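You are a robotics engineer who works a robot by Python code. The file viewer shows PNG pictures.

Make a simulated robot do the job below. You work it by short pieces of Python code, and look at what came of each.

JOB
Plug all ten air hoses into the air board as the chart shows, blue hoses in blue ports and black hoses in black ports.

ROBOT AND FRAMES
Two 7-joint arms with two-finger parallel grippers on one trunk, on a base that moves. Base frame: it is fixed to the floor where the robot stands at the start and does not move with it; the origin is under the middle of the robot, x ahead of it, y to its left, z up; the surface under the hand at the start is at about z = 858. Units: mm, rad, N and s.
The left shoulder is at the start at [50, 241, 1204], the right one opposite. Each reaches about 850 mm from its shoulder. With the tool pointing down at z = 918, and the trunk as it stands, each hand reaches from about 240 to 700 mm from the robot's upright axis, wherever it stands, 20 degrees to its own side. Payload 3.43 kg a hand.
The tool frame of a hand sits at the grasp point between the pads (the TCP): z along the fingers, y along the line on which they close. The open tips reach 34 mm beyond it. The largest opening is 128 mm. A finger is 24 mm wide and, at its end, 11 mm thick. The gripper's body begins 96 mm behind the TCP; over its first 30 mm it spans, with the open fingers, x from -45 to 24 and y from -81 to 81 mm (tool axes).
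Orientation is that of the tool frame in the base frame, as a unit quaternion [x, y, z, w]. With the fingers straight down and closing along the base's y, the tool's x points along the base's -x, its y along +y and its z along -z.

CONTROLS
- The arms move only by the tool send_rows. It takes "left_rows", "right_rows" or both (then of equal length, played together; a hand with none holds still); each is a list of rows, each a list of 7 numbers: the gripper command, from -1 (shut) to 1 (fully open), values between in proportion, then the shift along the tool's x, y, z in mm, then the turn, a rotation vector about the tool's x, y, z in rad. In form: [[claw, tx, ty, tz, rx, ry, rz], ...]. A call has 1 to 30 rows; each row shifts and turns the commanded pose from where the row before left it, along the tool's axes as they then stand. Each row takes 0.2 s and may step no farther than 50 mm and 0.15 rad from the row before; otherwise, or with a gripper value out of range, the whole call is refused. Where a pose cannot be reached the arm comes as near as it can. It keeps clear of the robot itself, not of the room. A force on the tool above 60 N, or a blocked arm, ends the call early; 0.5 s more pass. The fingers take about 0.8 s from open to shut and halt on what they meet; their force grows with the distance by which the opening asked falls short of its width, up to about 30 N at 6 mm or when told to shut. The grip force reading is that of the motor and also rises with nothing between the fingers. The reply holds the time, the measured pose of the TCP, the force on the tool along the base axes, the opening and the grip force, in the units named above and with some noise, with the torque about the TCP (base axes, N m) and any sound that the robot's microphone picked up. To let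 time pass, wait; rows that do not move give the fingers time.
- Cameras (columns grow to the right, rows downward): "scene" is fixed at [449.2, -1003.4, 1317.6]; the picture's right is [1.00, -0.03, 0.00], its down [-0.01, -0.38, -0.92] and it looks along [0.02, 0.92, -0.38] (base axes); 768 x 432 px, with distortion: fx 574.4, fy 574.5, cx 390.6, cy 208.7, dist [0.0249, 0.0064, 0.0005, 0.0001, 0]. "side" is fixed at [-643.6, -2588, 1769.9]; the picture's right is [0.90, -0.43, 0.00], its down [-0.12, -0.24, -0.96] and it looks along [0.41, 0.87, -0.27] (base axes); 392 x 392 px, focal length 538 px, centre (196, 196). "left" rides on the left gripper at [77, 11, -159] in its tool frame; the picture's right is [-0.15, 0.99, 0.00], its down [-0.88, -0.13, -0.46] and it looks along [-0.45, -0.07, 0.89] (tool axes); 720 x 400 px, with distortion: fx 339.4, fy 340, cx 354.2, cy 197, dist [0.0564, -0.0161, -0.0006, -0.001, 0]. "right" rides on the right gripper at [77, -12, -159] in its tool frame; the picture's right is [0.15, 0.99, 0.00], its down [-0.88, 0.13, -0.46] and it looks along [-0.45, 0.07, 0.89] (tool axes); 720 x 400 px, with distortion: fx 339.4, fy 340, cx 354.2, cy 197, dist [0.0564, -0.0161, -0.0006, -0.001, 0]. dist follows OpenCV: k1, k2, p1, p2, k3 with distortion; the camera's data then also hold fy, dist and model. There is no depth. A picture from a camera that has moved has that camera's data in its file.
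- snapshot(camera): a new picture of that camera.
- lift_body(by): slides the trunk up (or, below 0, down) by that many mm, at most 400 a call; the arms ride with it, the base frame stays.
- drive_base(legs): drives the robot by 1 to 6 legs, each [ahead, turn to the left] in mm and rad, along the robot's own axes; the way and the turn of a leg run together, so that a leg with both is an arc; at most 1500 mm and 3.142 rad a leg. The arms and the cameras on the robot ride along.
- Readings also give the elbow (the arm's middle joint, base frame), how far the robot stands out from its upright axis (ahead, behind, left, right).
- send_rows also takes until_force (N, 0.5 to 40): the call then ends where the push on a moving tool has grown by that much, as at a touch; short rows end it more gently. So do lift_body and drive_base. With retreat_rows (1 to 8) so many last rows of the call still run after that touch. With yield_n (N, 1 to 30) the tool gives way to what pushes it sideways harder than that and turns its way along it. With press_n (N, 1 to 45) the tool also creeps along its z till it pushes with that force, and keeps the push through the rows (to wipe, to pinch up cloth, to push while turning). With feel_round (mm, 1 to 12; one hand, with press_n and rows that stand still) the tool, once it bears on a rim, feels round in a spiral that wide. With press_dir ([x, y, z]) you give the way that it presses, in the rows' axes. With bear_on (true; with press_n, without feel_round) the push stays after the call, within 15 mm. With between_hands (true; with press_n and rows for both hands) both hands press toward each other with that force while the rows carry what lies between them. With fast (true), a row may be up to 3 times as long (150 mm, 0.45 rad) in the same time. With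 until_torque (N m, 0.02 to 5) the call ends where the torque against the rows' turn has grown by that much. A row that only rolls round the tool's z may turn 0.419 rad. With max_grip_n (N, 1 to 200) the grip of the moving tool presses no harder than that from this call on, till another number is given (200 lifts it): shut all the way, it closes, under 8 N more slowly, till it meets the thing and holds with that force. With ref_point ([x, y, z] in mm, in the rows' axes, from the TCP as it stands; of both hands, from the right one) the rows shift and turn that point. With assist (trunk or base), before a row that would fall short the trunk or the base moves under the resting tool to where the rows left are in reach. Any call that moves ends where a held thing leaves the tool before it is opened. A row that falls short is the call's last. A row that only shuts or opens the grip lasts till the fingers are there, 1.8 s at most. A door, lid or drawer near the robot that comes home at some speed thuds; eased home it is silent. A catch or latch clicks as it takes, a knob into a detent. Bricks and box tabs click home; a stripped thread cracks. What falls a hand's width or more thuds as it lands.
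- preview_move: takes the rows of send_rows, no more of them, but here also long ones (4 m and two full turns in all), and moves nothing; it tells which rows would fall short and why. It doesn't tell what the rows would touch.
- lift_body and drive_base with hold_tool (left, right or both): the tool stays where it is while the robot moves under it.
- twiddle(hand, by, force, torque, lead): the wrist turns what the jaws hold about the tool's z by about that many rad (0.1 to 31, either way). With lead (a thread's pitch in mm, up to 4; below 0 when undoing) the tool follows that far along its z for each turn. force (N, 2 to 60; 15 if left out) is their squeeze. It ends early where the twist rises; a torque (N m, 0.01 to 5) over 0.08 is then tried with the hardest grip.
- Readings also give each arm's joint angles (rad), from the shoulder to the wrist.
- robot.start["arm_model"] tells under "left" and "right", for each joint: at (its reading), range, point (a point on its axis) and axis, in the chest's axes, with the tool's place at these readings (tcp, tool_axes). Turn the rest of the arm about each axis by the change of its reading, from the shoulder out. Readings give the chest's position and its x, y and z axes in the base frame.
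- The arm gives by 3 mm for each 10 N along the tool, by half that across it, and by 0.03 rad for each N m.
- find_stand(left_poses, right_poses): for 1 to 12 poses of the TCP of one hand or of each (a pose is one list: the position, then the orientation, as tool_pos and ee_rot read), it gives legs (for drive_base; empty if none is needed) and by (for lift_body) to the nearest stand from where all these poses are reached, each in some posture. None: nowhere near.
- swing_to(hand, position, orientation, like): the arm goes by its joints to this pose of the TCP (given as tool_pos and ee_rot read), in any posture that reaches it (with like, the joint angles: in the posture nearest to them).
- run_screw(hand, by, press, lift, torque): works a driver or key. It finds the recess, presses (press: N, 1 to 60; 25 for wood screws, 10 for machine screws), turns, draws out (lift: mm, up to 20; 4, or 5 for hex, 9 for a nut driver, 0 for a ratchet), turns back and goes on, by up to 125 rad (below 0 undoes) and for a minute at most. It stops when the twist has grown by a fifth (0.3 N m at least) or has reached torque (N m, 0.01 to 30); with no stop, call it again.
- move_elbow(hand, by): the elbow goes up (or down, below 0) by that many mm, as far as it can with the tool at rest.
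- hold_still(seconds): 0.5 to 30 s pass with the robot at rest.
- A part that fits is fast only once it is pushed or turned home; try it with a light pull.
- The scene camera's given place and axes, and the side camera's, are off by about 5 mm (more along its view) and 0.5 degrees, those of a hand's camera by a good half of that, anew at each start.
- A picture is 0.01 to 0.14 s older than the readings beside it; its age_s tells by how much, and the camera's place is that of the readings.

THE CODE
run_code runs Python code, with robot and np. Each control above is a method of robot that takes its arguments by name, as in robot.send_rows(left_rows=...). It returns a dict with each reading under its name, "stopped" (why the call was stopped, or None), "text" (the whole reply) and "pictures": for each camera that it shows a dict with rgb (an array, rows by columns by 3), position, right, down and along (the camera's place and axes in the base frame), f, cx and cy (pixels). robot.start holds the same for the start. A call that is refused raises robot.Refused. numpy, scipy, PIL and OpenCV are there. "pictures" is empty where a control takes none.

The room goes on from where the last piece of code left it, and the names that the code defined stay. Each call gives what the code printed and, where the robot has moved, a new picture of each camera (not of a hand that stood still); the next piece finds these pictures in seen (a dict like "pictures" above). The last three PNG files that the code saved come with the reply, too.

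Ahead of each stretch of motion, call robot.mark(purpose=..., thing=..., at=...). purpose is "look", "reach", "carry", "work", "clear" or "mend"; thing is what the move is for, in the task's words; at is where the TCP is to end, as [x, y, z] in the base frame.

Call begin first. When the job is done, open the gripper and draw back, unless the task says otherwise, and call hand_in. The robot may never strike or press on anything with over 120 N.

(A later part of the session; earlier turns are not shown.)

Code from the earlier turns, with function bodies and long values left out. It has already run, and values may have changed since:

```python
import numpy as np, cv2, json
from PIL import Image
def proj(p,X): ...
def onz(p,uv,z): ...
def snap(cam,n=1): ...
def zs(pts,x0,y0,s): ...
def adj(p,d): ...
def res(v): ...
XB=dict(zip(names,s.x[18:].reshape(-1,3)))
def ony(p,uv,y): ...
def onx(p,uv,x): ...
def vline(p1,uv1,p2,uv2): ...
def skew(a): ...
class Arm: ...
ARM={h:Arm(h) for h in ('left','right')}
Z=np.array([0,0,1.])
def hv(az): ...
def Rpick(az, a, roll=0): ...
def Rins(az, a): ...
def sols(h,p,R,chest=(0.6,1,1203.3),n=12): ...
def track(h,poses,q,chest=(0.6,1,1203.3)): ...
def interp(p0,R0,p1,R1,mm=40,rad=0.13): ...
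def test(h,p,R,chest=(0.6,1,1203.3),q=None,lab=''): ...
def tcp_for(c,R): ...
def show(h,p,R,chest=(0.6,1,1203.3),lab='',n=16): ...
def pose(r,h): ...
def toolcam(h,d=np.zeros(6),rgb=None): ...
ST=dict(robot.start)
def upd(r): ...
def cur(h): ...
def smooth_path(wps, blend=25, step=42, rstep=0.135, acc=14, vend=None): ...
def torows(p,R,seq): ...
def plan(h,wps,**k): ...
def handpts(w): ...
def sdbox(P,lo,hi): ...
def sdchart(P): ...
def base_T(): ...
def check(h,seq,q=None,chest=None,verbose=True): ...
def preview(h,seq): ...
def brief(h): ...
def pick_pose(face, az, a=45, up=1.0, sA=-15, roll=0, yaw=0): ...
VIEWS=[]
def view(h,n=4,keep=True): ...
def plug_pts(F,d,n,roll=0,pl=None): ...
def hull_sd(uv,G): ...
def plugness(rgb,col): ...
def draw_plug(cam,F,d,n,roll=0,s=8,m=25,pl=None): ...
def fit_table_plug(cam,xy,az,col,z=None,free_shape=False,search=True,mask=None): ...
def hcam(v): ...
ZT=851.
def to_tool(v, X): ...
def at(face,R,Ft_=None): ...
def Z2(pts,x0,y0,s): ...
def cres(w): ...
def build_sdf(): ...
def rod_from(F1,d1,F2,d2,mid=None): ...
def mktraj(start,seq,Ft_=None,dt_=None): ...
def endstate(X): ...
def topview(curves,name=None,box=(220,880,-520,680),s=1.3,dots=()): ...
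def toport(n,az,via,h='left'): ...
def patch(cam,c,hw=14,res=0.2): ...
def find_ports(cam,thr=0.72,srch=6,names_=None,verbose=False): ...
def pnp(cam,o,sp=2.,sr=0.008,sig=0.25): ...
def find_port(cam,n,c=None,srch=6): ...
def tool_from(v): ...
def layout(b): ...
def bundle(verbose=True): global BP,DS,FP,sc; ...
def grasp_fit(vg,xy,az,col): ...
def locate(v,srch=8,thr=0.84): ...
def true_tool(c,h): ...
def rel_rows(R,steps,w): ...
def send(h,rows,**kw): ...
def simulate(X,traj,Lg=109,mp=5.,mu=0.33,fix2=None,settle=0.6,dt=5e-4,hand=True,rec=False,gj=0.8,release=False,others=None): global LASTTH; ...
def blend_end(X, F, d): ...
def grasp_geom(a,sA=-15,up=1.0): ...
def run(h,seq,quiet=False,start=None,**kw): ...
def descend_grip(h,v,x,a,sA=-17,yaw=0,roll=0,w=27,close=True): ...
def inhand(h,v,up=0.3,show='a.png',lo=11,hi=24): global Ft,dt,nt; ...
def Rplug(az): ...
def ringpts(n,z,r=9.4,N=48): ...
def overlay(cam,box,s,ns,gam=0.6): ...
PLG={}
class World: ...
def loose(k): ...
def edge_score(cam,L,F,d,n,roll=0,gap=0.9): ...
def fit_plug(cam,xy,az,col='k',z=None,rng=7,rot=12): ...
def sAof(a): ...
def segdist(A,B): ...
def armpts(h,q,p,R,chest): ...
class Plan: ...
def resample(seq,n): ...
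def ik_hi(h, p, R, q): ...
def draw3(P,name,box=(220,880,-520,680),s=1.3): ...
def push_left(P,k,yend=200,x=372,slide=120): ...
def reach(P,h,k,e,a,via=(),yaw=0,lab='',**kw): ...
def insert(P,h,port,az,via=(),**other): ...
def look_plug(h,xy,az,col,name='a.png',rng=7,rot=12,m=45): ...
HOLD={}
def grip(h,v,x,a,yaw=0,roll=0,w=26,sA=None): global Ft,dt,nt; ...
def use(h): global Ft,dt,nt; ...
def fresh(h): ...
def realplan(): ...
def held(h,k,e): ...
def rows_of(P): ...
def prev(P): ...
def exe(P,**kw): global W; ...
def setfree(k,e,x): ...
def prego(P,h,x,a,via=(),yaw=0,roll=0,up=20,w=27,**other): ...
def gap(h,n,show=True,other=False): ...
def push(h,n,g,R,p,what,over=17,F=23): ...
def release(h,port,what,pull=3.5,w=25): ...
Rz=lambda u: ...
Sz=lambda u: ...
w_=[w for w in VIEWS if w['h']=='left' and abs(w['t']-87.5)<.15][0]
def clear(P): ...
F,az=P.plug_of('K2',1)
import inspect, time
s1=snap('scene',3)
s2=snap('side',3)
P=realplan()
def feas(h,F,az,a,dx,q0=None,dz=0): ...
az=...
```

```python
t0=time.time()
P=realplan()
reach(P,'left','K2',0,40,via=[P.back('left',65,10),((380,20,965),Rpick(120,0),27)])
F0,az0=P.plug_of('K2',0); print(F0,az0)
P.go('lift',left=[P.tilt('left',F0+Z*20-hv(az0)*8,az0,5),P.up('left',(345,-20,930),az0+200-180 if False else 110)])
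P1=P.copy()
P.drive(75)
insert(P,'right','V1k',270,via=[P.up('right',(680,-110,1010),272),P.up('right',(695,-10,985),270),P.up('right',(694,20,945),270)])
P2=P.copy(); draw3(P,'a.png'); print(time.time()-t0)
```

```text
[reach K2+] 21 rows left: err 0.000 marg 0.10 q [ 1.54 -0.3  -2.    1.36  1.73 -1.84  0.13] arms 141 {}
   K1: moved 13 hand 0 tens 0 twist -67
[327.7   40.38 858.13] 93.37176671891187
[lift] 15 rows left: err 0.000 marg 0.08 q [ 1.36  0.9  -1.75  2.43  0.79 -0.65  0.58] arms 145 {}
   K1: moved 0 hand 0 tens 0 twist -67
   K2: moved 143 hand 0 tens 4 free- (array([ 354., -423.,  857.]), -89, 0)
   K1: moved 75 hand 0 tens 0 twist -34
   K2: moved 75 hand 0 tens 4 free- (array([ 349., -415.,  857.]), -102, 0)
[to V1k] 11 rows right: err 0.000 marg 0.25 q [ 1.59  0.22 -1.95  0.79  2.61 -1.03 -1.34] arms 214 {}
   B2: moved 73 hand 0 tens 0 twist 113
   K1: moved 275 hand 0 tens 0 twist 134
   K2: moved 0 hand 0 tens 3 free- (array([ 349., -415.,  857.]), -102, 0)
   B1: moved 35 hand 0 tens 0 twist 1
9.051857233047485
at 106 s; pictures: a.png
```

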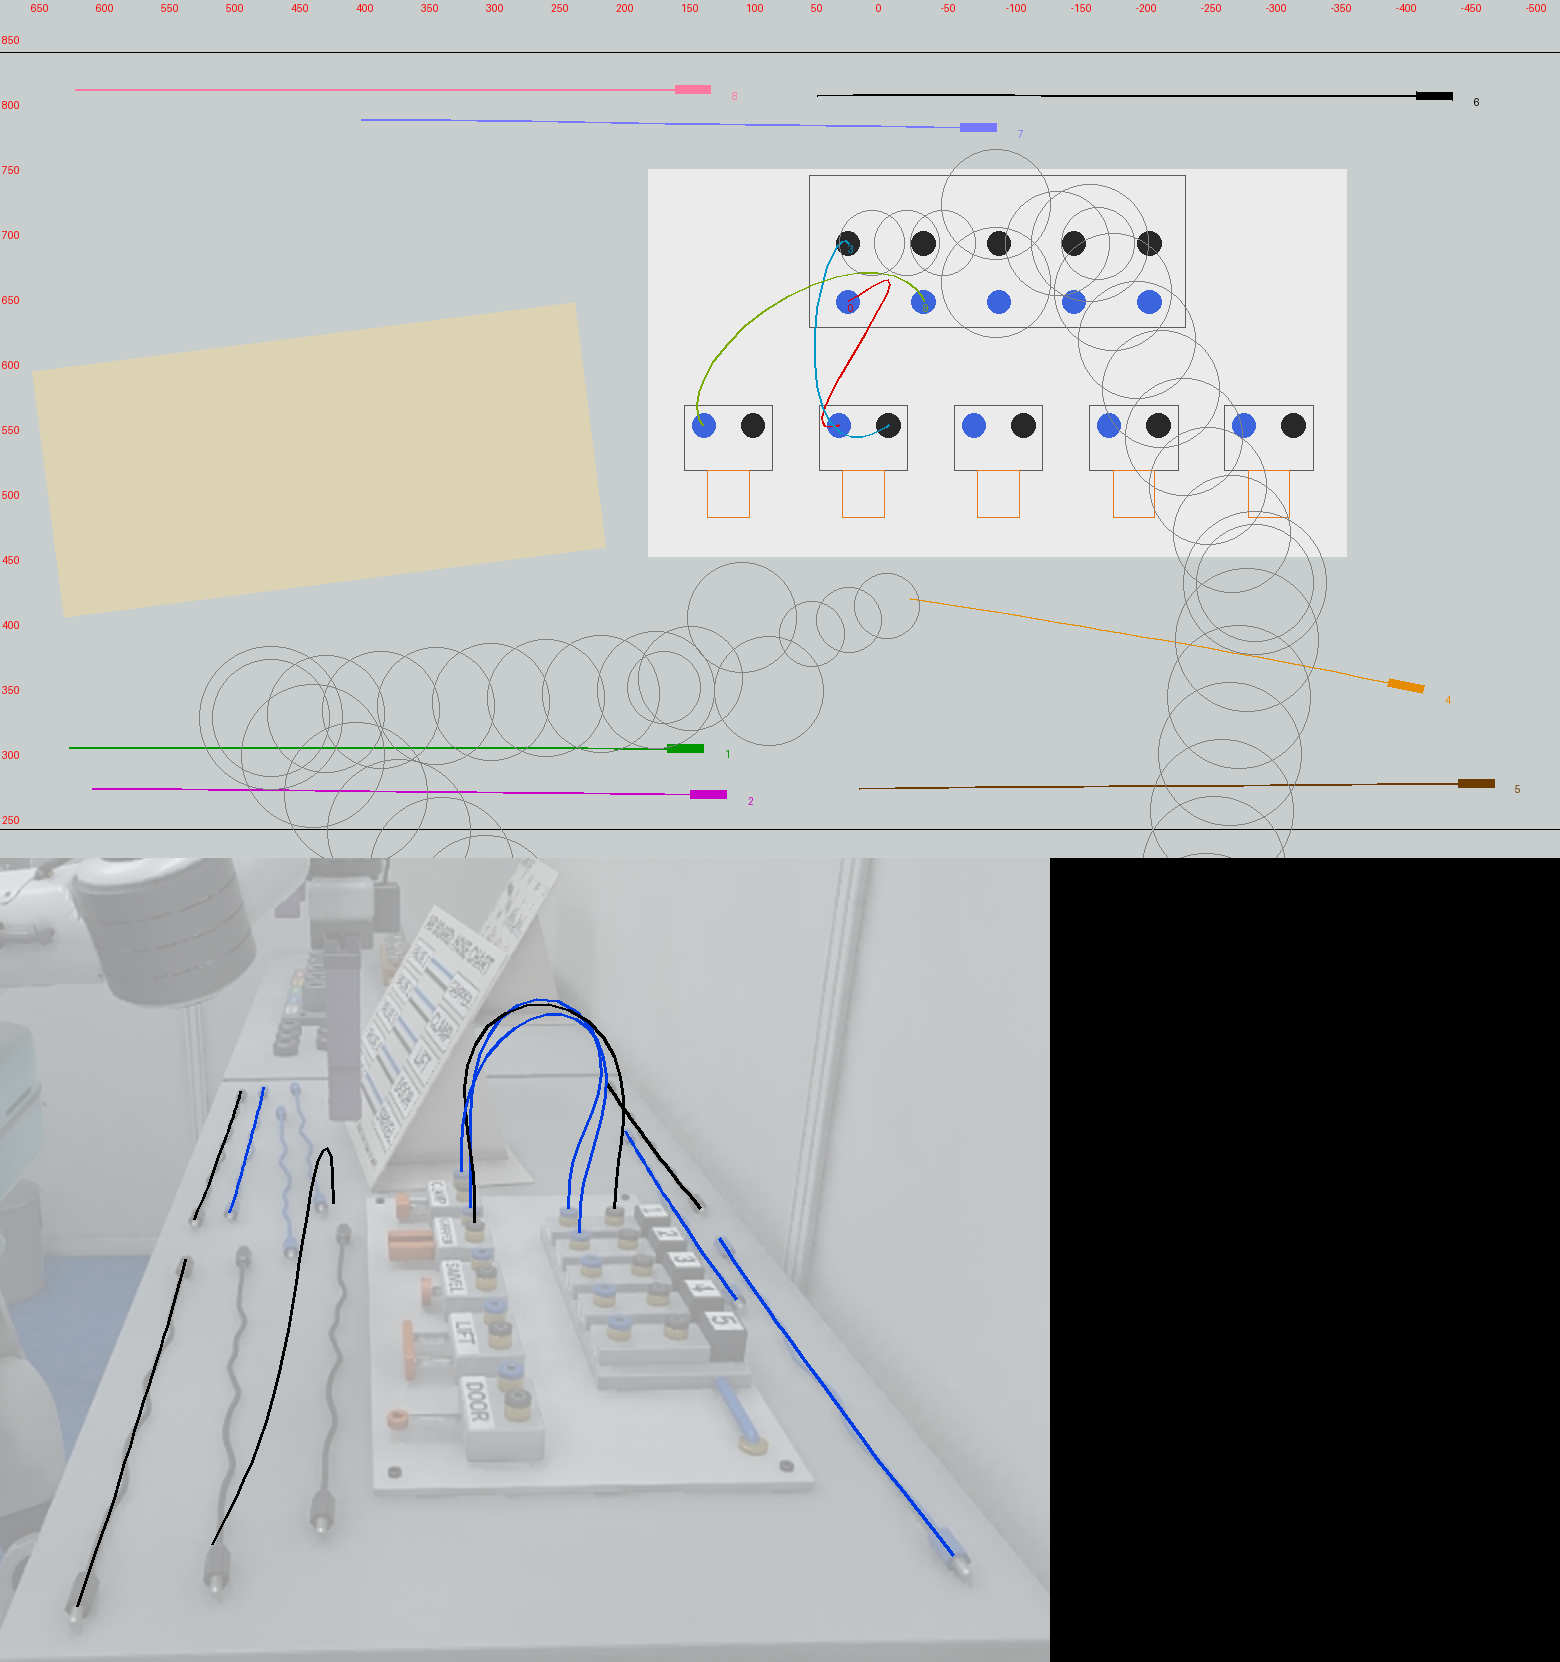

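```python
P=P2.copy()
F1,az1=P.plug_of('K2',1)
reach(P,'right','K2',1,44,via=[P.back('right',70,15),((600,-230,1020),Rpick(290,-10),27),((450,-350,980),Rpick(268,35),27)])
P3=P.copy()
P.go('raise',right=[P.tilt('right',F1+Z*25-hv(az1)*10,az1,5),P.tilt('right',(400,-300,960),az1,45),P.up('right',(480,-190,1010),270)],left=[P.up('left',(440,40,945),140),P.up('left',(500,85,940),165),P.up('left',XB['CLk']+Z*24,170)])
P.go('in',left=[P.up('left',XB['CLk'],170)],rep=False,settle=.2); P.seat('left','CLk')
draw3(P,'a.png'); P4=P.copy()
```

```text
[reach K2-] 20 rows right: err 0.000 marg 0.20 q [ 1.68  0.88 -2.29  2.23  1.24 -1.8   0.05] arms 172 {}
   B2: moved 19 hand 0 tens 0 twist 108
   K1: moved 14 hand 0 tens 0 twist 136
   K2: moved 0 hand 0 tens 3 free- (array([ 349., -415.,  857.]), -102, 0)
[raise] 15 rows right: err 0.000 marg 0.15 q [ 1.9   1.31 -1.94  1.92  2.37 -1.1  -1.19] left: err 0.145 marg 0.03 q [ 1.56  0.69 -1.95  2.38  0.38 -1.39  1.76] arms 179 {'l-body-trunk': 18}
   K2: moved 313 hand 0 tens 1 twist -76
at 106 s; pictures: a.png
```

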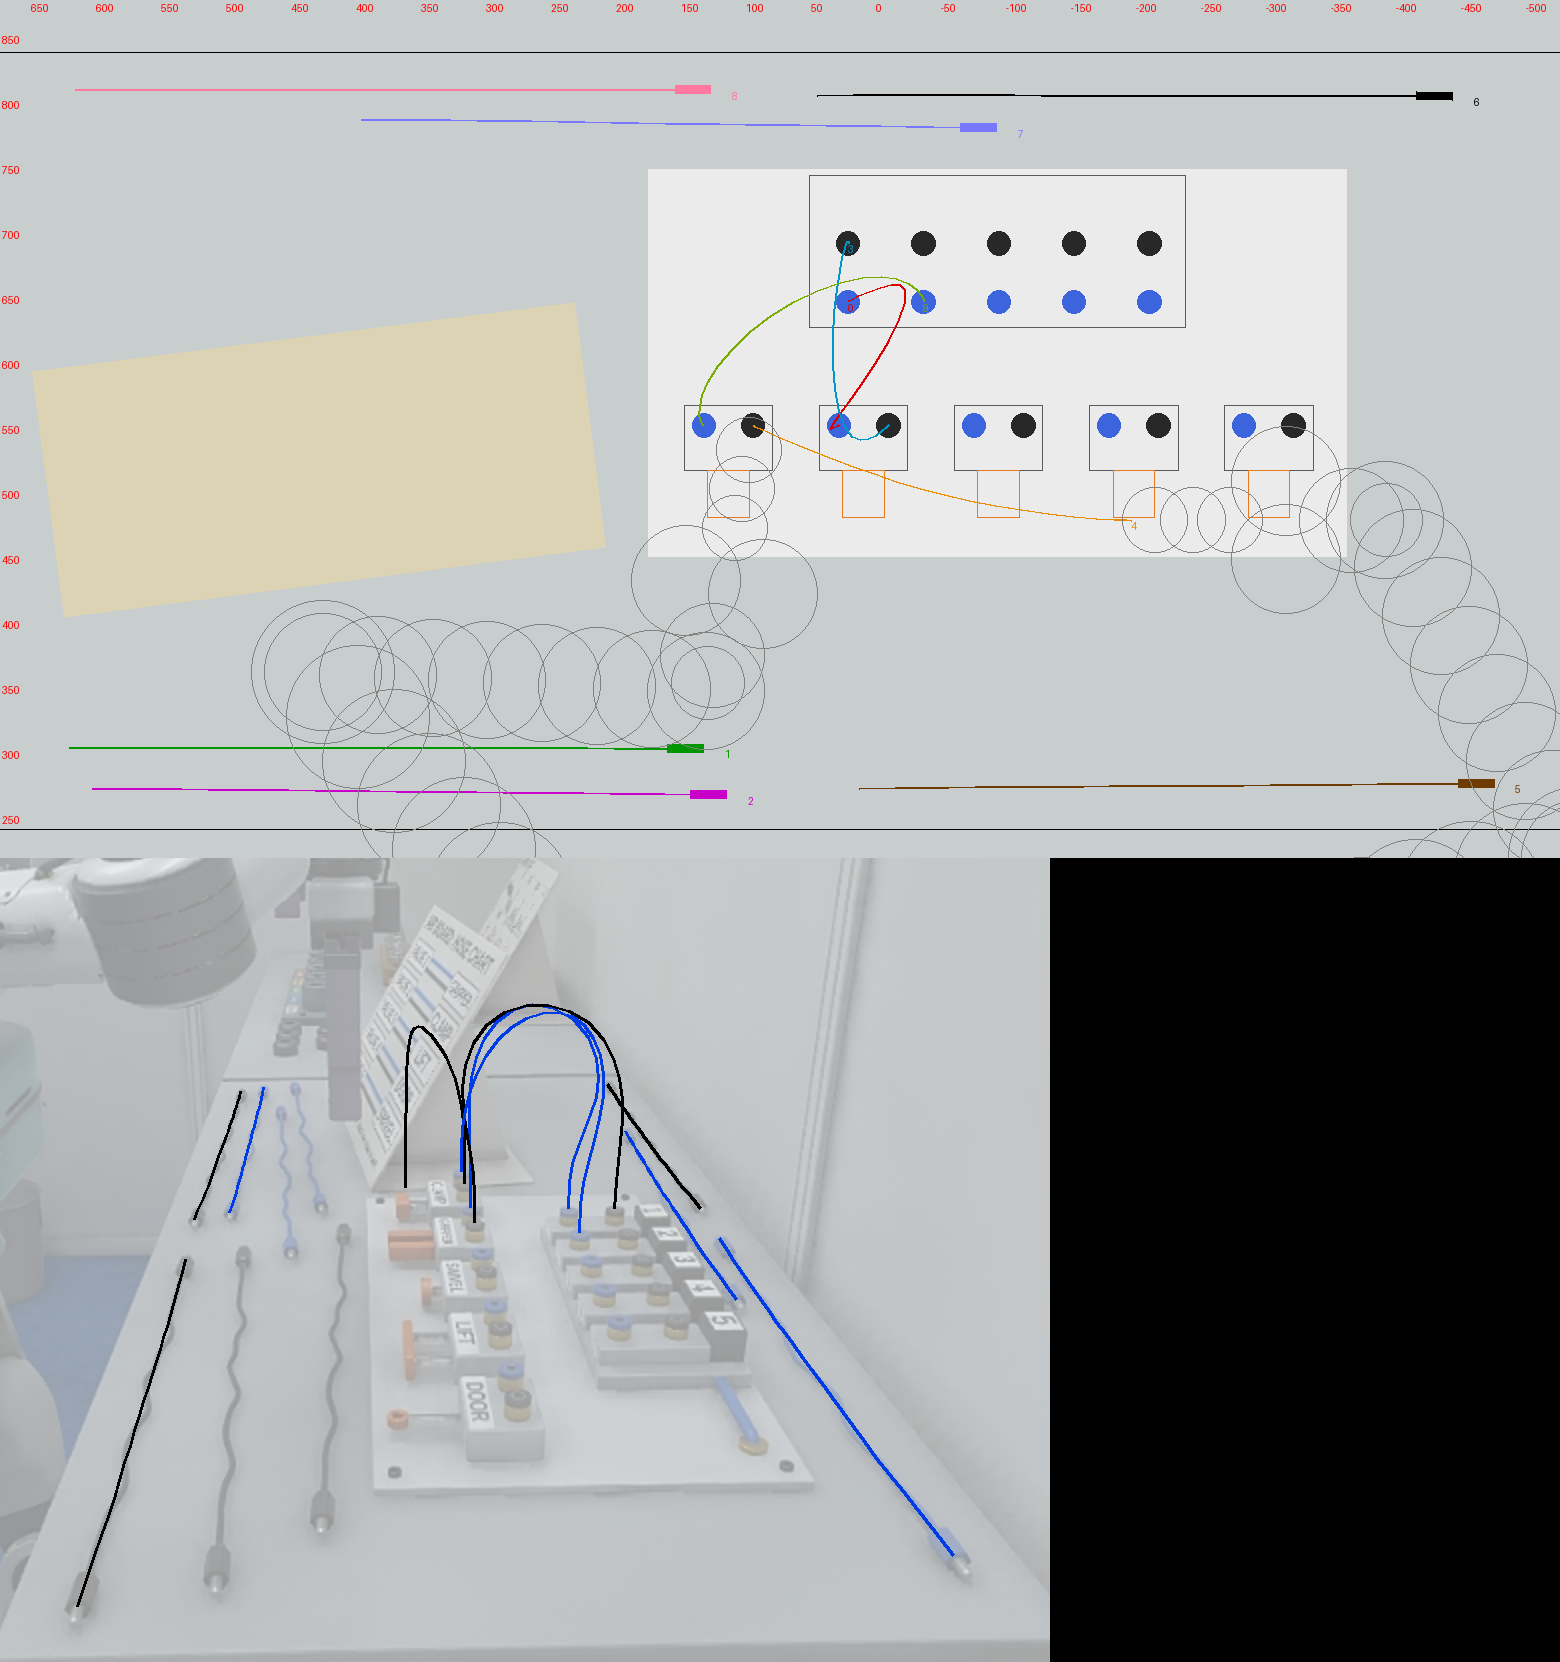

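```python
for path in ([((480,-5,940),125),((522,45,935),160),((535,88,930),175)],[((470,10,935),112),((520,60,932),140),((540,92,928),165)],[((490,-15,940),140),((525,40,935),178),((535,88,930),182)]):
    P=P3.copy()
    P.go('raise',sim=False,left=[P.up('left',F,az) for F,az in path]+[P.up('left',XB['CLk']+Z*24,path[-1][1]+(3 if path[-1][1]<170 else 0))],blend=30)
```

```text
[raise] 12 rows left: err 0.000 marg 0.07 q [ 1.21  0.67 -1.61  2.36  0.31 -1.6   1.58] arms 173 {}
[raise] 12 rows left: err 0.000 marg 0.08 q [ 1.17  0.78 -1.56  2.39  0.31 -1.45  1.44] arms 176 {}
[raise] 14 rows left: err 0.000 marg 0.07 q [ 1.31  0.56 -1.7   2.32  0.37 -1.72  1.76] arms 155 {}
at 106 s; pictures: none, as the robot has not moved
```

```python
P=P1.copy(); P.drive(70)
insert(P,'right','V1k',270,via=[P.up('right',(680,-110,1010),272),P.up('right',(695,-10,985),270),P.up('right',(694,20,945),270)])
F1,az1=P.plug_of('K2',1)
reach(P,'right','K2',1,44,via=[P.back('right',70,15),((600,-230,1020),Rpick(290,-10),27),((450,-350,980),Rpick(268,35),27)])
P.go('raise',blend=30,right=[P.tilt('right',F1+Z*25-hv(az1)*10,az1,5),P.tilt('right',(400,-300,960),az1,45),P.up('right',(480,-180,1020),270)],left=[P.up('left',(470,10,935),112),P.up('left',(520,60,932),140),P.up('left',(540,92,928),168),P.up('left',XB['CLk']+Z*24,172)])
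P.go('in',left=[P.up('left',XB['CLk'],172)],rep=False,settle=.2); P.seat('left','CLk'); P4=P.copy()
insert(P,'right','V2k',268,via=[P.up('right',F,268) for F in [(520,-80,1090),(620,-75,1120),(700,-70,1060),(697,-50,960)]],left=[P.back('left',25,5),((470,150,1000),Rins(140,10),26),((370,330,1000),Rpick(95,10),26),((350,450,1000),Rpick(95,20),26)])
draw3(P,'a.png'); P5=P.copy()
```

```text
K1: moved 70 hand 0 tens 0 twist -36
   K2: moved 70 hand 0 tens 4 free- (array([ 348., -415.,  857.]), -103, 0)
[to V1k] 11 rows right: err 0.000 marg 0.24 q [ 1.58  0.2  -1.95  0.74  2.62 -1.05 -1.36] arms 219 {}
   B2: moved 74 hand 0 tens 0 twist 113
   K1: moved 277 hand 0 tens 0 twist 134
   K2: moved 3 hand 0 tens 3 free- (array([ 349., -415.,  857.]), -101, 0)
   B1: moved 35 hand 0 tens 0 twist 1
[reach K2-] 20 rows right: err 0.000 marg 0.21 q [ 1.68  0.88 -2.29  2.22  1.24 -1.8   0.04] arms 171 {}
   B2: moved 18 hand 0 tens 0 twist 108
   K1: moved 14 hand 0 tens 0 twist 136
   K2: moved 0 hand 0 tens 3 free- (array([ 349., -415.,  857.]), -101, 0)
[raise] 15 rows right: err 0.000 marg 0.15 q [ 1.92  1.28 -1.93  1.91  2.38 -1.1  -1.16] left: err 0.000 marg 0.09 q [ 1.19  0.72 -1.58  2.36  0.32 -1.53  1.51] arms 181 {}
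   K2: moved 326 hand 0 tens 1 twist -79
[to V2k] 24 rows right: err 0.000 marg 0.20 q [ 1.58  0.37 -1.93  0.85  2.65 -1.04 -1.43] left: err 0.058 marg 0.03 q [ 1.71  1.64 -1.63  2.36  1.37 -1.88 -0.81] arms 227 {}
   K2: moved 276 hand 0 tens 0 twist 40
at 106 s; pictures: a.png
```

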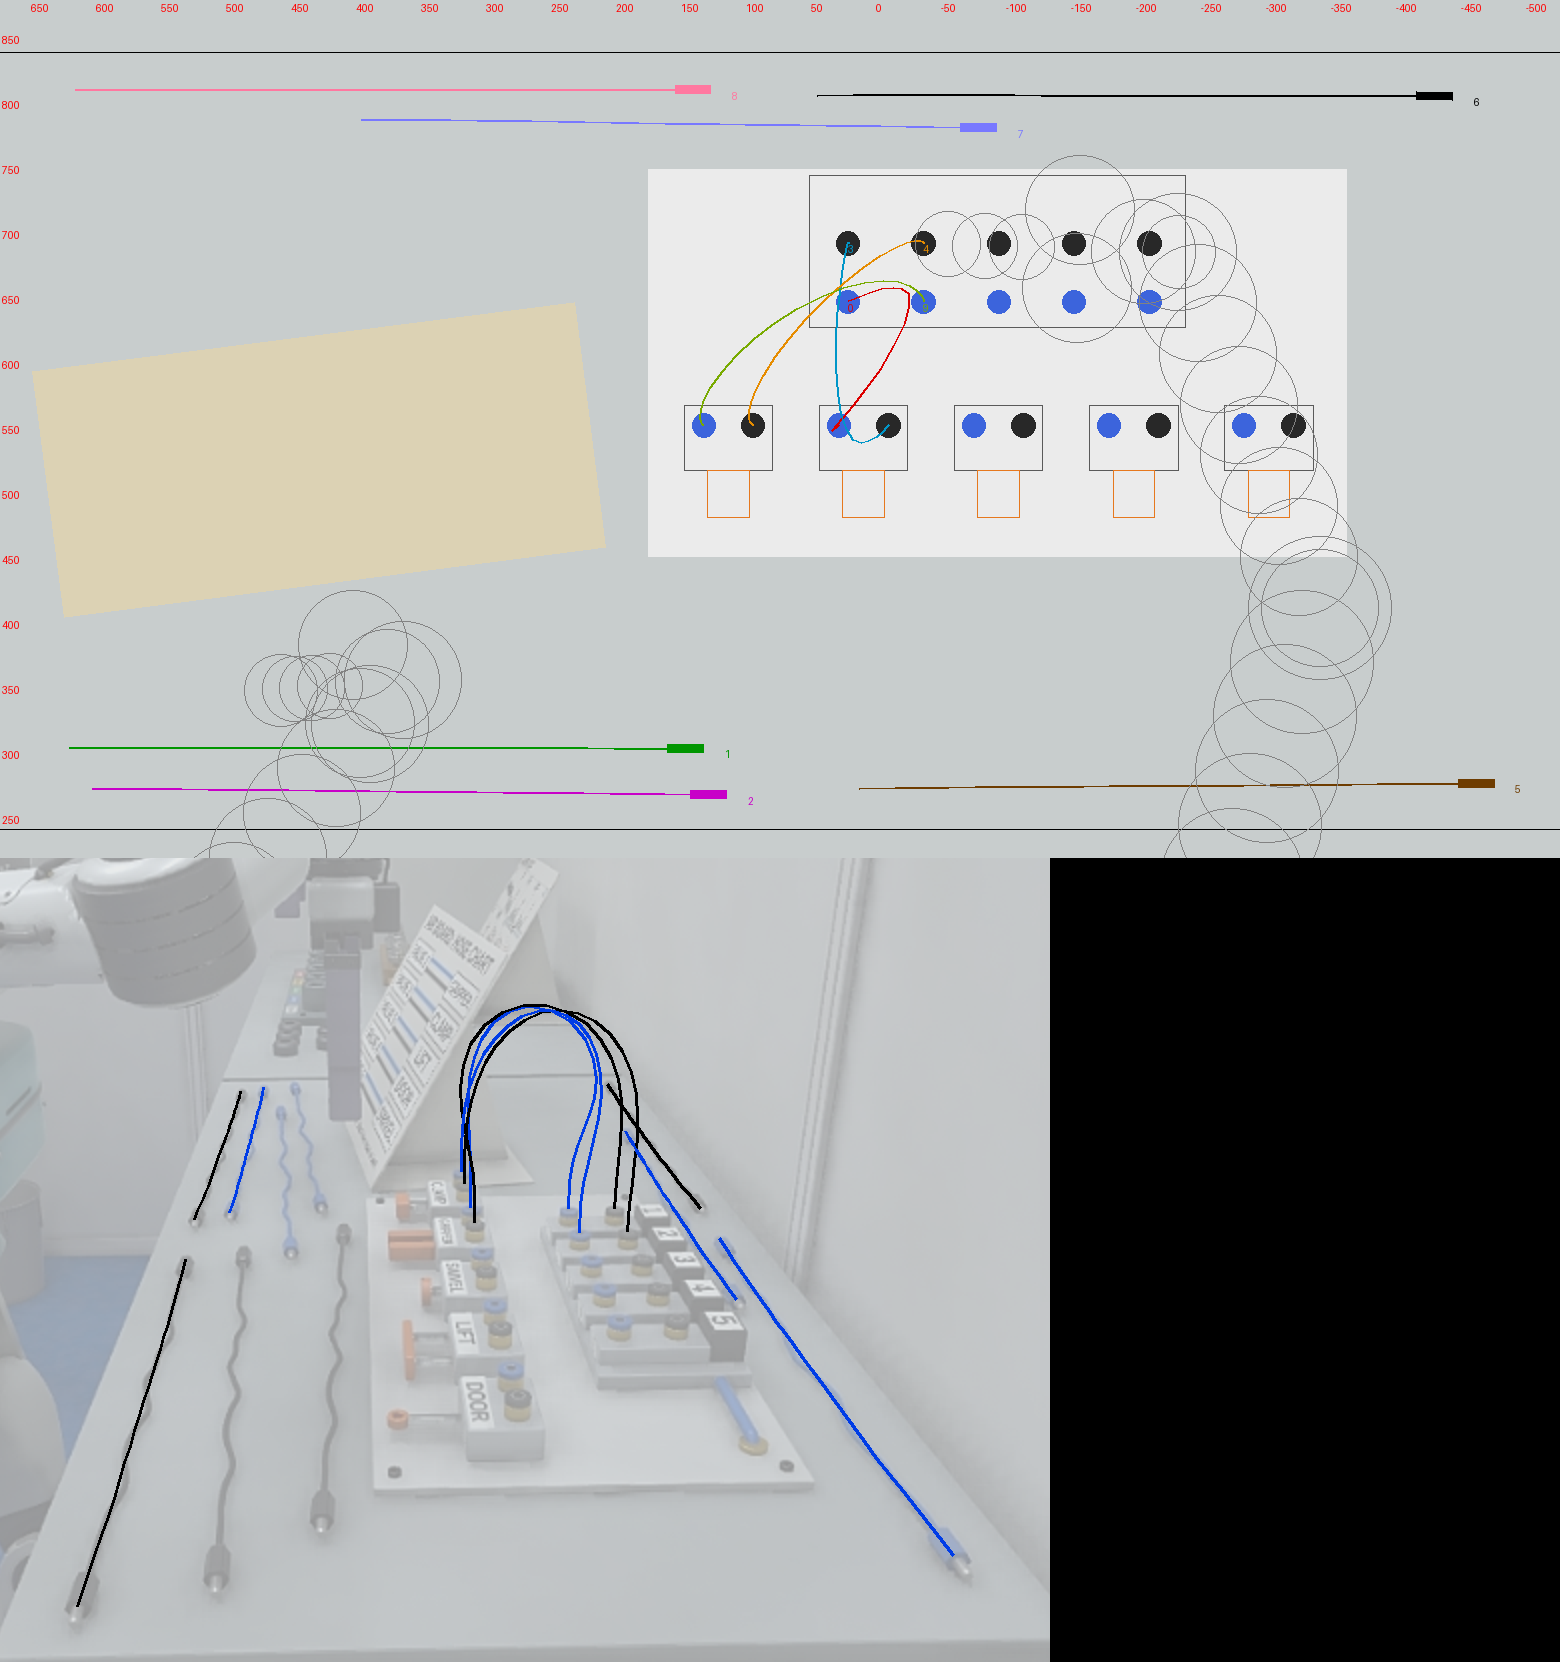

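```python
P=realplan(); x=np.array([329,39,93.]); 
pp=prego(P,'left',x,40,via=[P.back('left',65,10),((390,20,965),Rpick(125,0),27)],up=24)
robot.mark(purpose='reach',thing='second black hose, near plug',at=pp.tolist())
r=exe(P)
v,x=look_plug('left',x[:2],x[2],'k')
```

```text
[pre] 20 rows left: err 0.000 marg 0.10 q [ 1.61 -0.3  -1.99  1.38  1.78 -1.85  0.12] arms 146 {}
   K1: moved 13 hand 0 tens 0 twist -67
preview: every row is in reach
left t 110.1 pos [328.5   7.3 909. ] F [-0.1, 0.2, -1.1] T [0.0, -0.03, 0.0] open 26.6 grip 0.0 q [1.56, -0.281, -1.939, 1.398, 1.716, -1.902, 0.159] stopped None
   off target [-2.18  0.3   1.06] [-0.11 -0.93  0.03]
chest [-0.8, 0.4, 1205.1]
plug [328.36  39.51  93.27] score 0.87
at 110 s; pictures: scene, left, side, a.png
```

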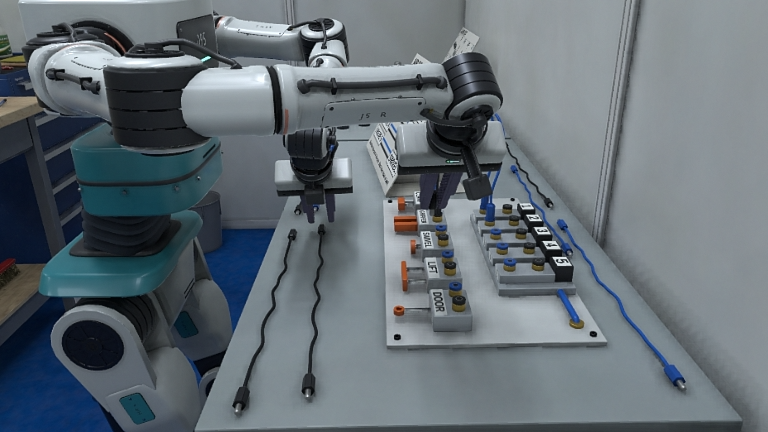

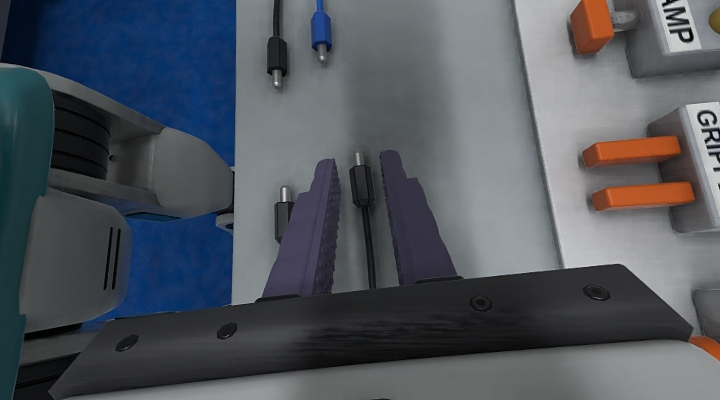

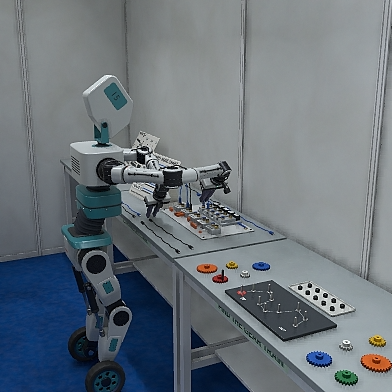

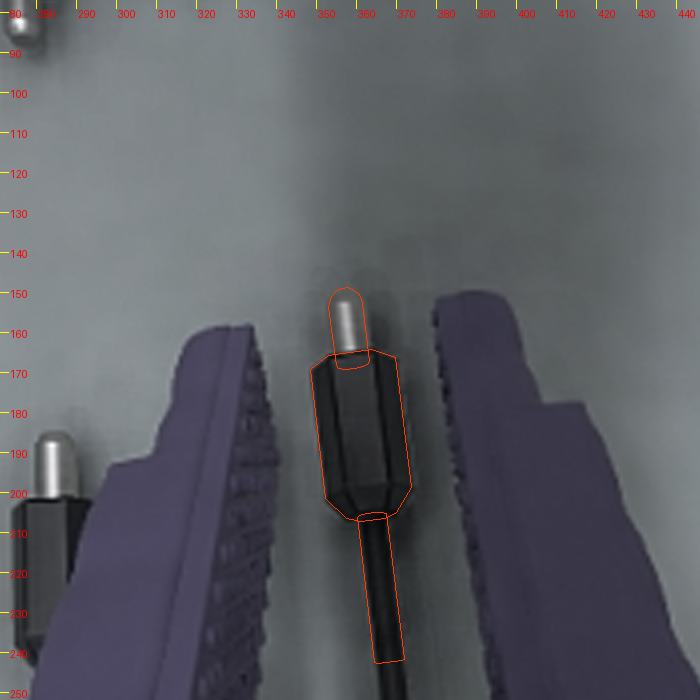

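```python
setfree('K2',0,x)
vg=grip('left',v,x,40); held('left','K2',0); print(HOLD['left'])
```

```text
>> ["stopped in row 8 (left hand): the force on the tool changed by as much as was asked; the commanded pose now lies on the row's line, as far along as the tool got"]
left t 112.3 pos [329.2   7.2 883.1] F [-0.2, 0.7, 0.8] T [0.0, 0.02, 0.0] open 26.5 grip 0.1 q [1.504, -0.293, -1.972, 1.349, 1.686, -1.876, 0.127] stopped stopped in row 8 (left hand): the force on the tool changed by as much as was asked; the commanded pose now lies on the row's line, as far along as the tool got
corner [328.84  19.68 851.7 ]
left t 113.0 pos [329.4   6.5 883.7] F [0.4, -0.1, 0.3] T [-0.01, -0.04, 0.02] open 14.4 grip 30.0 q [1.504, -0.291, -1.974, 1.346, 1.684, -1.876, 0.124] stopped None
sA -20.6 Ft [ 8.06  0.   41.64] dt [0.77 0.   0.64]
(array([ 8.06,  0.  , 41.64]), array([0.77, 0.  , 0.64]), array([ 0.64,  0.  , -0.77]))
at 113 s; pictures: scene, left, side, b.png
```

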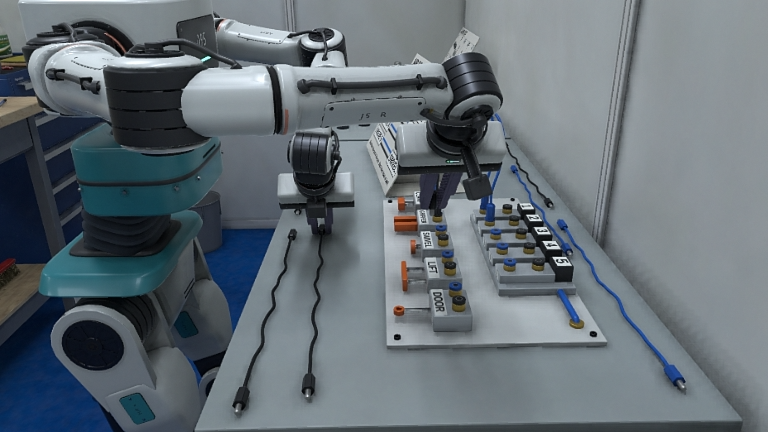

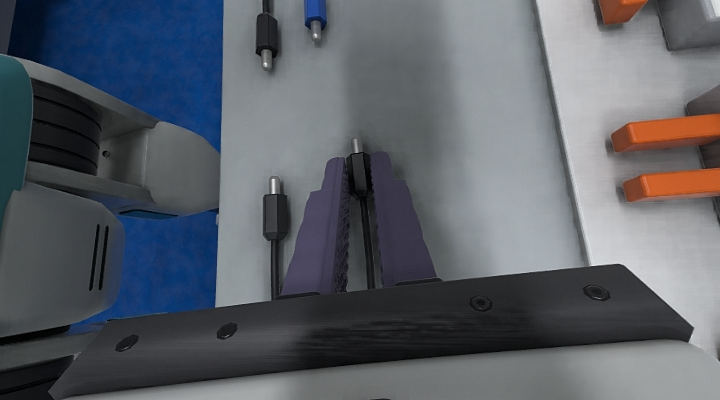

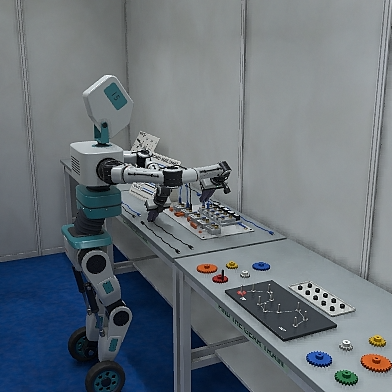

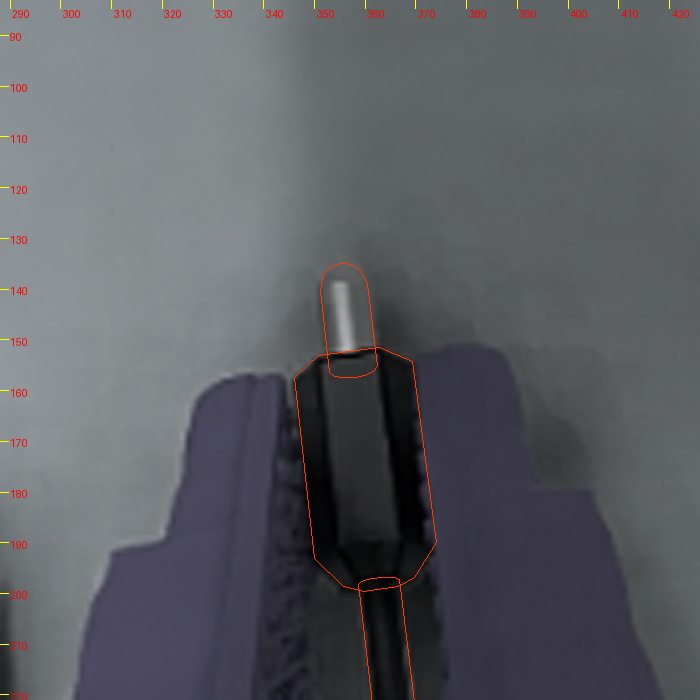

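```python
P=realplan(); F0,az0=P.plug_of('K2',0)
P.go('lift',left=[P.tilt('left',F0+Z*20-hv(az0)*8,az0,5),P.up('left',(350,-15,930),108)],right=[P.up('right',(605,-125,1010),272)])
Pd=P.copy(); Pd.drive(70); Pd.go('t',sim=False,left=[Pd.H['left']],right=[Pd.H['right']])
robot.mark(purpose='carry',thing='black hoses: second one lifted, first one toward valve 1 black',at=P.H['left'][0].tolist())
r=exe(P)
```

```text
[lift] 15 rows left: err 0.000 marg 0.12 q [ 1.39  0.92 -1.77  2.39  0.9  -0.59  0.46] right: err 0.000 marg 0.24 q [ 1.75  0.54 -1.95  0.9   2.62 -1.29 -1.45] arms 144 {}
   B2: moved 22 hand 0 tens 0 twist 112
   K1: moved 126 hand 0 tens 0 twist -1
   K2: moved 143 hand 0 tens 4 free- (array([ 353., -418.,  857.]), -90, 0)
   K1: moved 70 hand 0 tens 0 twist 34
   K2: moved 70 hand 0 tens 4 free- (array([ 348., -409.,  857.]), -104, 0)
[t] 1 rows left: err 0.000 marg 0.12 q [ 1.37  0.92 -1.75  2.39  0.9  -0.6   0.44] right: err 0.000 marg 0.24 q [ 1.75  0.54 -1.95  0.9   2.62 -1.29 -1.45] arms 260 {}
preview: every row is in reach
right t 116.5 pos [ 604.4 -148.3 1045.7] F [0.5, 0.4, -0.8] T [0.0, -0.01, -0.03] open 14.5 grip 29.2 q [1.593, 0.567, -1.595, 0.909, 2.318, -1.368, -1.344] stopped None
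   off target [-1.47  1.68  1.07] [-0.02  0.04  0.11]
left t 116.5 pos [339.4  11.3 963.6] F [-0.9, 0.0, 0.5] T [-0.02, 0.0, -0.01] open 14.4 grip 29.7 q [1.213, 0.939, -1.614, 2.398, 0.899, -0.66, 0.372] stopped None
   off target [-2.33  0.85  0.69] [-0.09 -0.22  0.42]
chest [1.1, 0.5, 1211.7]
at 116 s; pictures: scene, right, left, side
```

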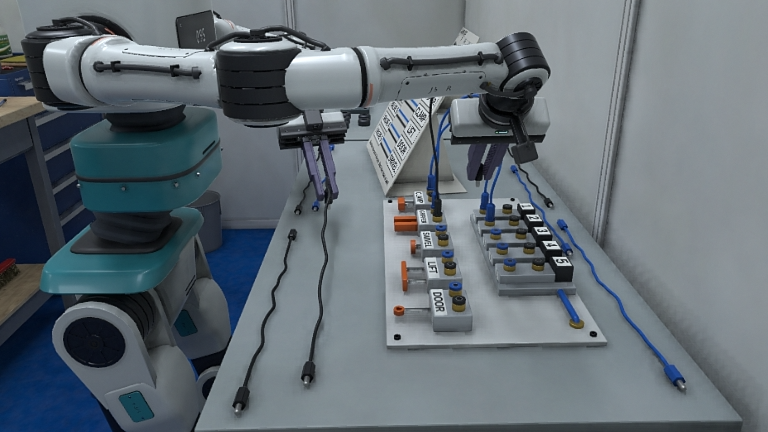

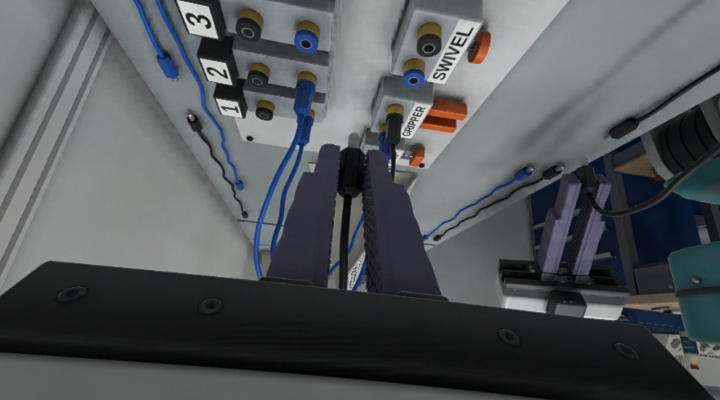

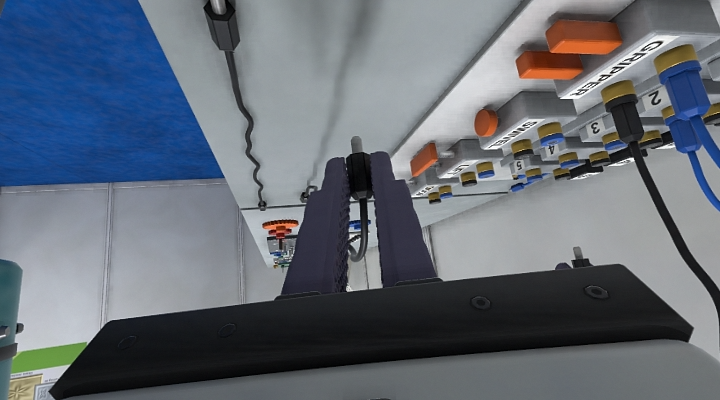

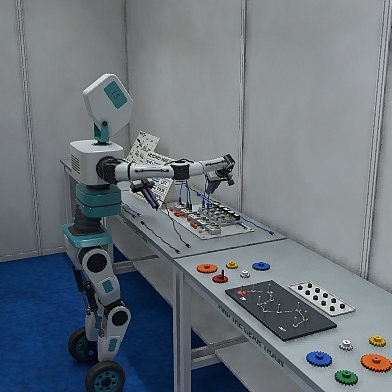

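```python
P=realplan(); P.drive(70)
robot.mark(purpose='carry',thing='first black hose toward valve 1 black port',at=P.H['right'][0].tolist())
r=upd(robot.drive_base(legs=[[70,0]])); print(r['text']); W=P.W
```

```text
B2: moved 12 hand 0 tens 0 twist 113
   K1: moved 68 hand 0 tens 0 twist 33
   K2: moved 68 hand 0 tens 4 free- (array([ 348., -410.,  857.]), -103, 0)
time: 118.0
left_tool_pos: [412.6, 11.6, 963.5]
left_ee_rot: [0.53, 0.734, -0.248, 0.344]
left_force: [1.0, 0.0, 0.9]
left_ft_torque: [0.0, -0.01, -0.04]
left_opening: 14.4
left_grip_force: 29.3
left_joint angles: [1.216, 0.939, -1.614, 2.396, 0.904, -0.66, 0.368]
left_elbow: [307.4, 479.0, 1141.8]
right_tool_pos: [676.3, -149.1, 1045.3]
right_ee_rot: [0.671, -0.645, -0.263, -0.252]
right_force: [0.4, 0.5, -0.8]
right_ft_torque: [0.03, 0.02, -0.01]
right_opening: 14.5
right_grip_force: 30.3
right_joint angles: [1.593, 0.567, -1.595, 0.909, 2.318, -1.368, -1.344]
right_elbow: [393.6, -389.4, 1216.1]
trunk travel left (down, up): [-383.0, 18.0]
robot x, y, heading: [74.7, 2.2, 0.001]
stands out: [675.0, 280.0, 539.0, 448.0]
chest position: [72.1, 1.3, 1211.3]
chest axes: [[1.0, 0.0, -0.0005], [0.0, 1.0, 0.0], [0.0005, 0.0, 1.0]]
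at 118 s; pictures: scene, right, left, side
```

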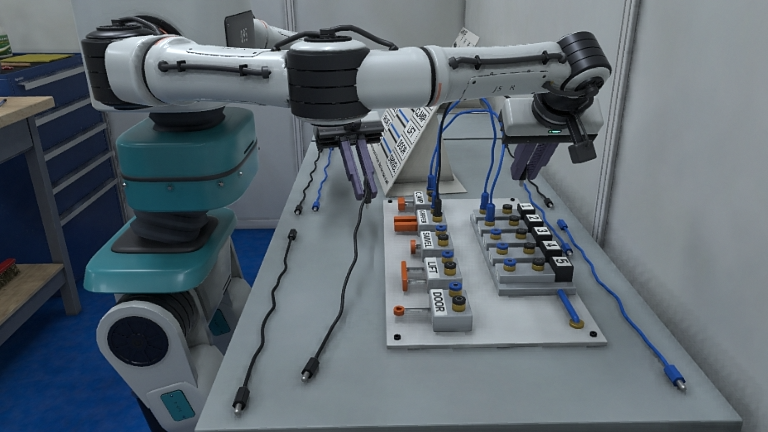

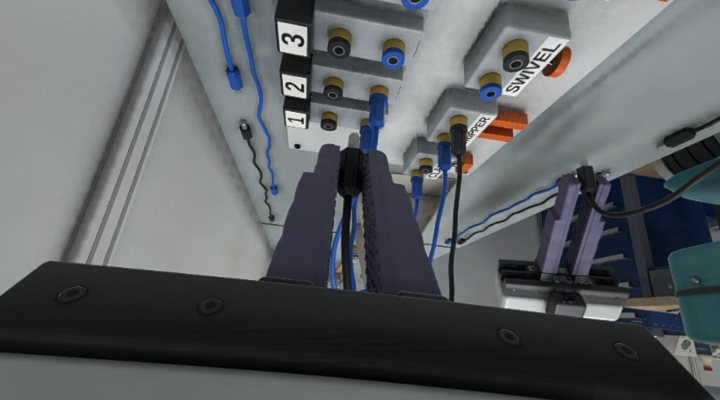

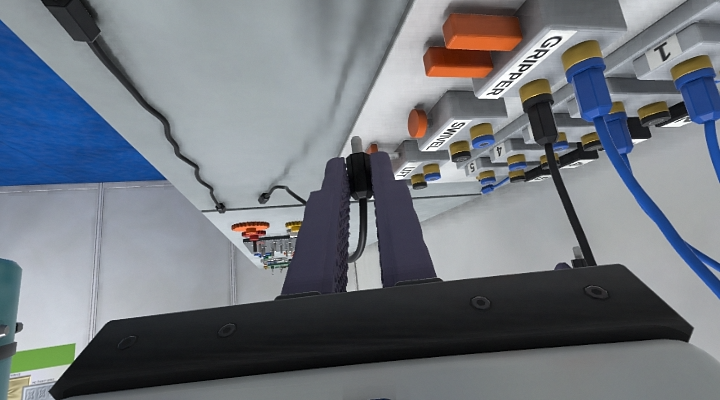

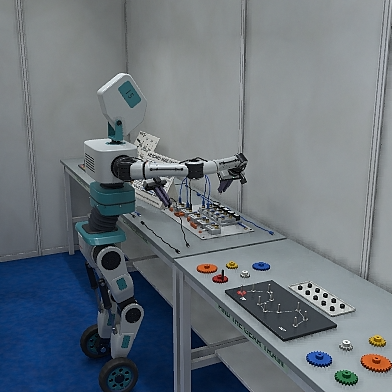

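```python
v,c,p,R,g=gap('right','V1k',show=False); print('reading',tool_from(v)[0],'pnp',p); vfar=v; cfar=c
for nm in ('B5+','B4-','K5-','B4+','K5+'):
    print(nm,PLG[nm],proj(c,np.array([[*PLG[nm][:2],857.5]])))
P=realplan()
P.go('to V1k',blend=40,right=[P.up('right',(696,-20,985),270),P.up('right',(694,20,945),270),P.up('right',XB['V1k']+Z*24,270)])
prev(P)
Image.fromarray(v['rgb'].astype(np.uint8)).resize((1440,800),Image.LANCZOS).save('a.png')
```

```text
face-port [ -16.65 -152.31  108.1 ] axis [-0. -0. -1.] ports ['CLk', 'SWb', 'SWk', 'V1k', 'V2k', 'V3b', 'V3k'] (array([-1.35,  0.02,  0.39]), np.float64(0.14))
reading [ 676.61 -150.12 1044.9 ] pnp [ 677.2  -149.56 1045.06]
B5+ [806.79  49.63  90.54] [[235.54  87.35]]
B4- [782. -85. -90.] [[236.1  -11.89]]
K5- [811. 135. -90.] [[243.52 124.97]]
B4+ [787.5  400.5   91.78] [[274.22 191.81]]
K5+ [811. 620.  90.] [[271.39 218.15]]
[to V1k] 8 rows right: err 0.000 marg 0.30 q [ 1.56  0.21 -1.9   0.76  2.56 -1.05 -1.35] arms 215 {}
   B2: moved 47 hand 0 tens 0 twist 112
   K1: moved 175 hand 0 tens 0 twist 133
   K2: moved 5 hand 0 tens 3 free- (array([ 349., -408.,  857.]), -100, 0)
   B1: moved 25 hand 0 tens 0 twist 1
preview: every row is in reach
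at 118 s; pictures: scene, side, a.png
```

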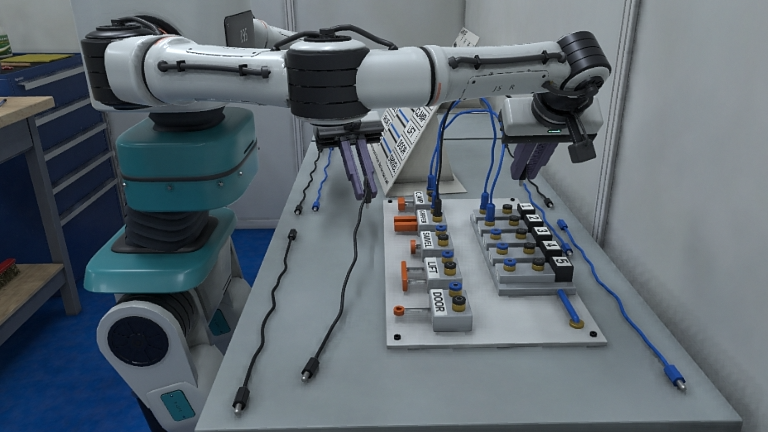

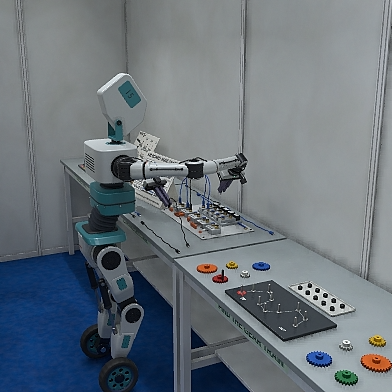

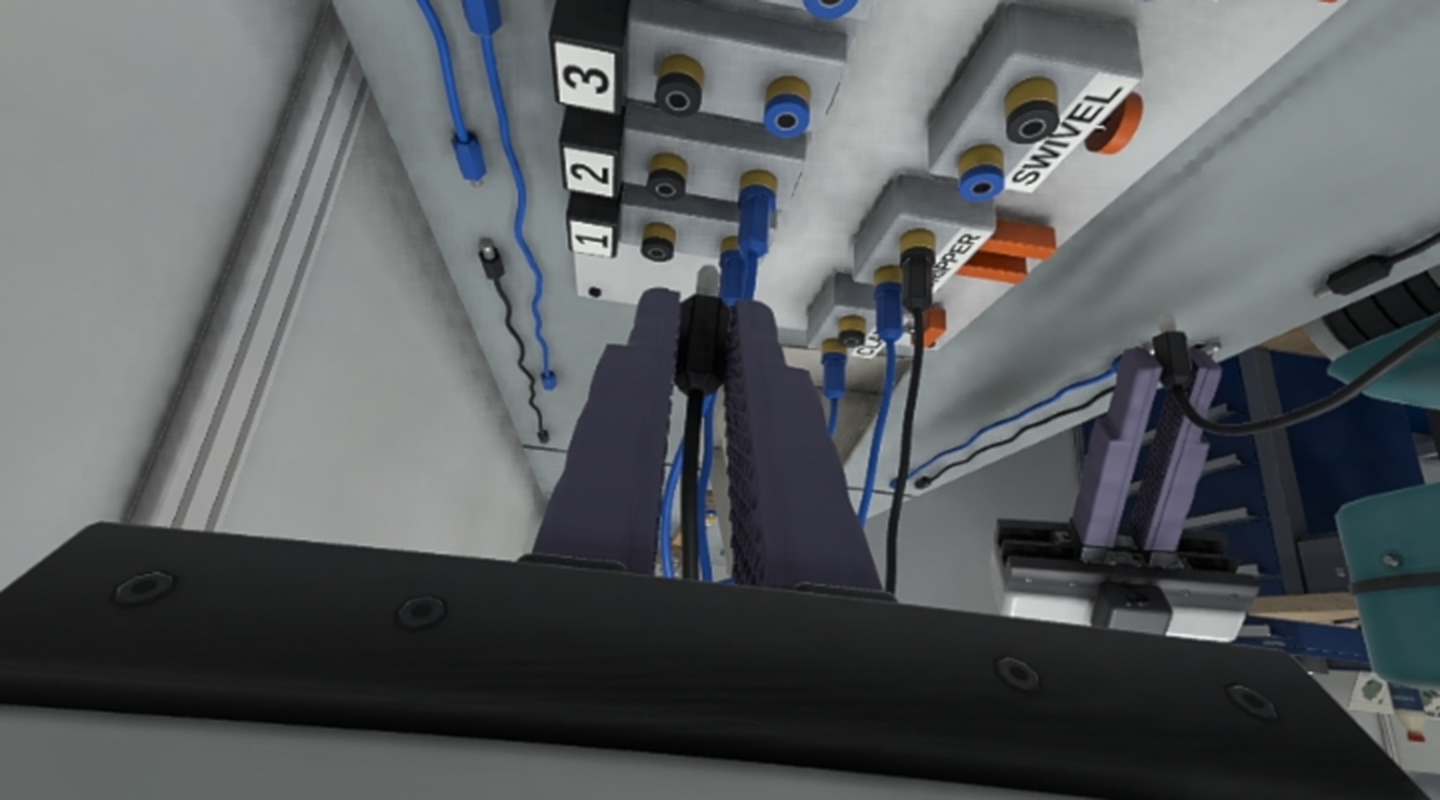

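```python
robot.mark(purpose='carry',thing='first black hose to valve 1 black port',at=P.H['right'][0].tolist())
r=exe(P); v,c,p,R,g=gap('right','V1k')
```

```text
preview: every row is in reach
right t 120.3 pos [693.7   4.1 960.2] F [0.2, -0.3, 0.1] T [0.0, 0.0, 0.02] open 14.5 grip 30.5 q [1.459, 0.227, -1.597, 0.763, 2.236, -1.124, -1.239] stopped None
   off target [ 0.99  1.45 -0.71] [-0.09 -0.29  0.06]
chest [71.3, -0.1, 1203.2]
face-port [ 0.65  1.49 23.64] axis [ 0. -0. -1.] ports ['CLk', 'V1k', 'V2k'] (array([-0.59,  0.56,  0.42]), np.float64(0.09))
at 120 s; pictures: scene, right, side, a.png
```

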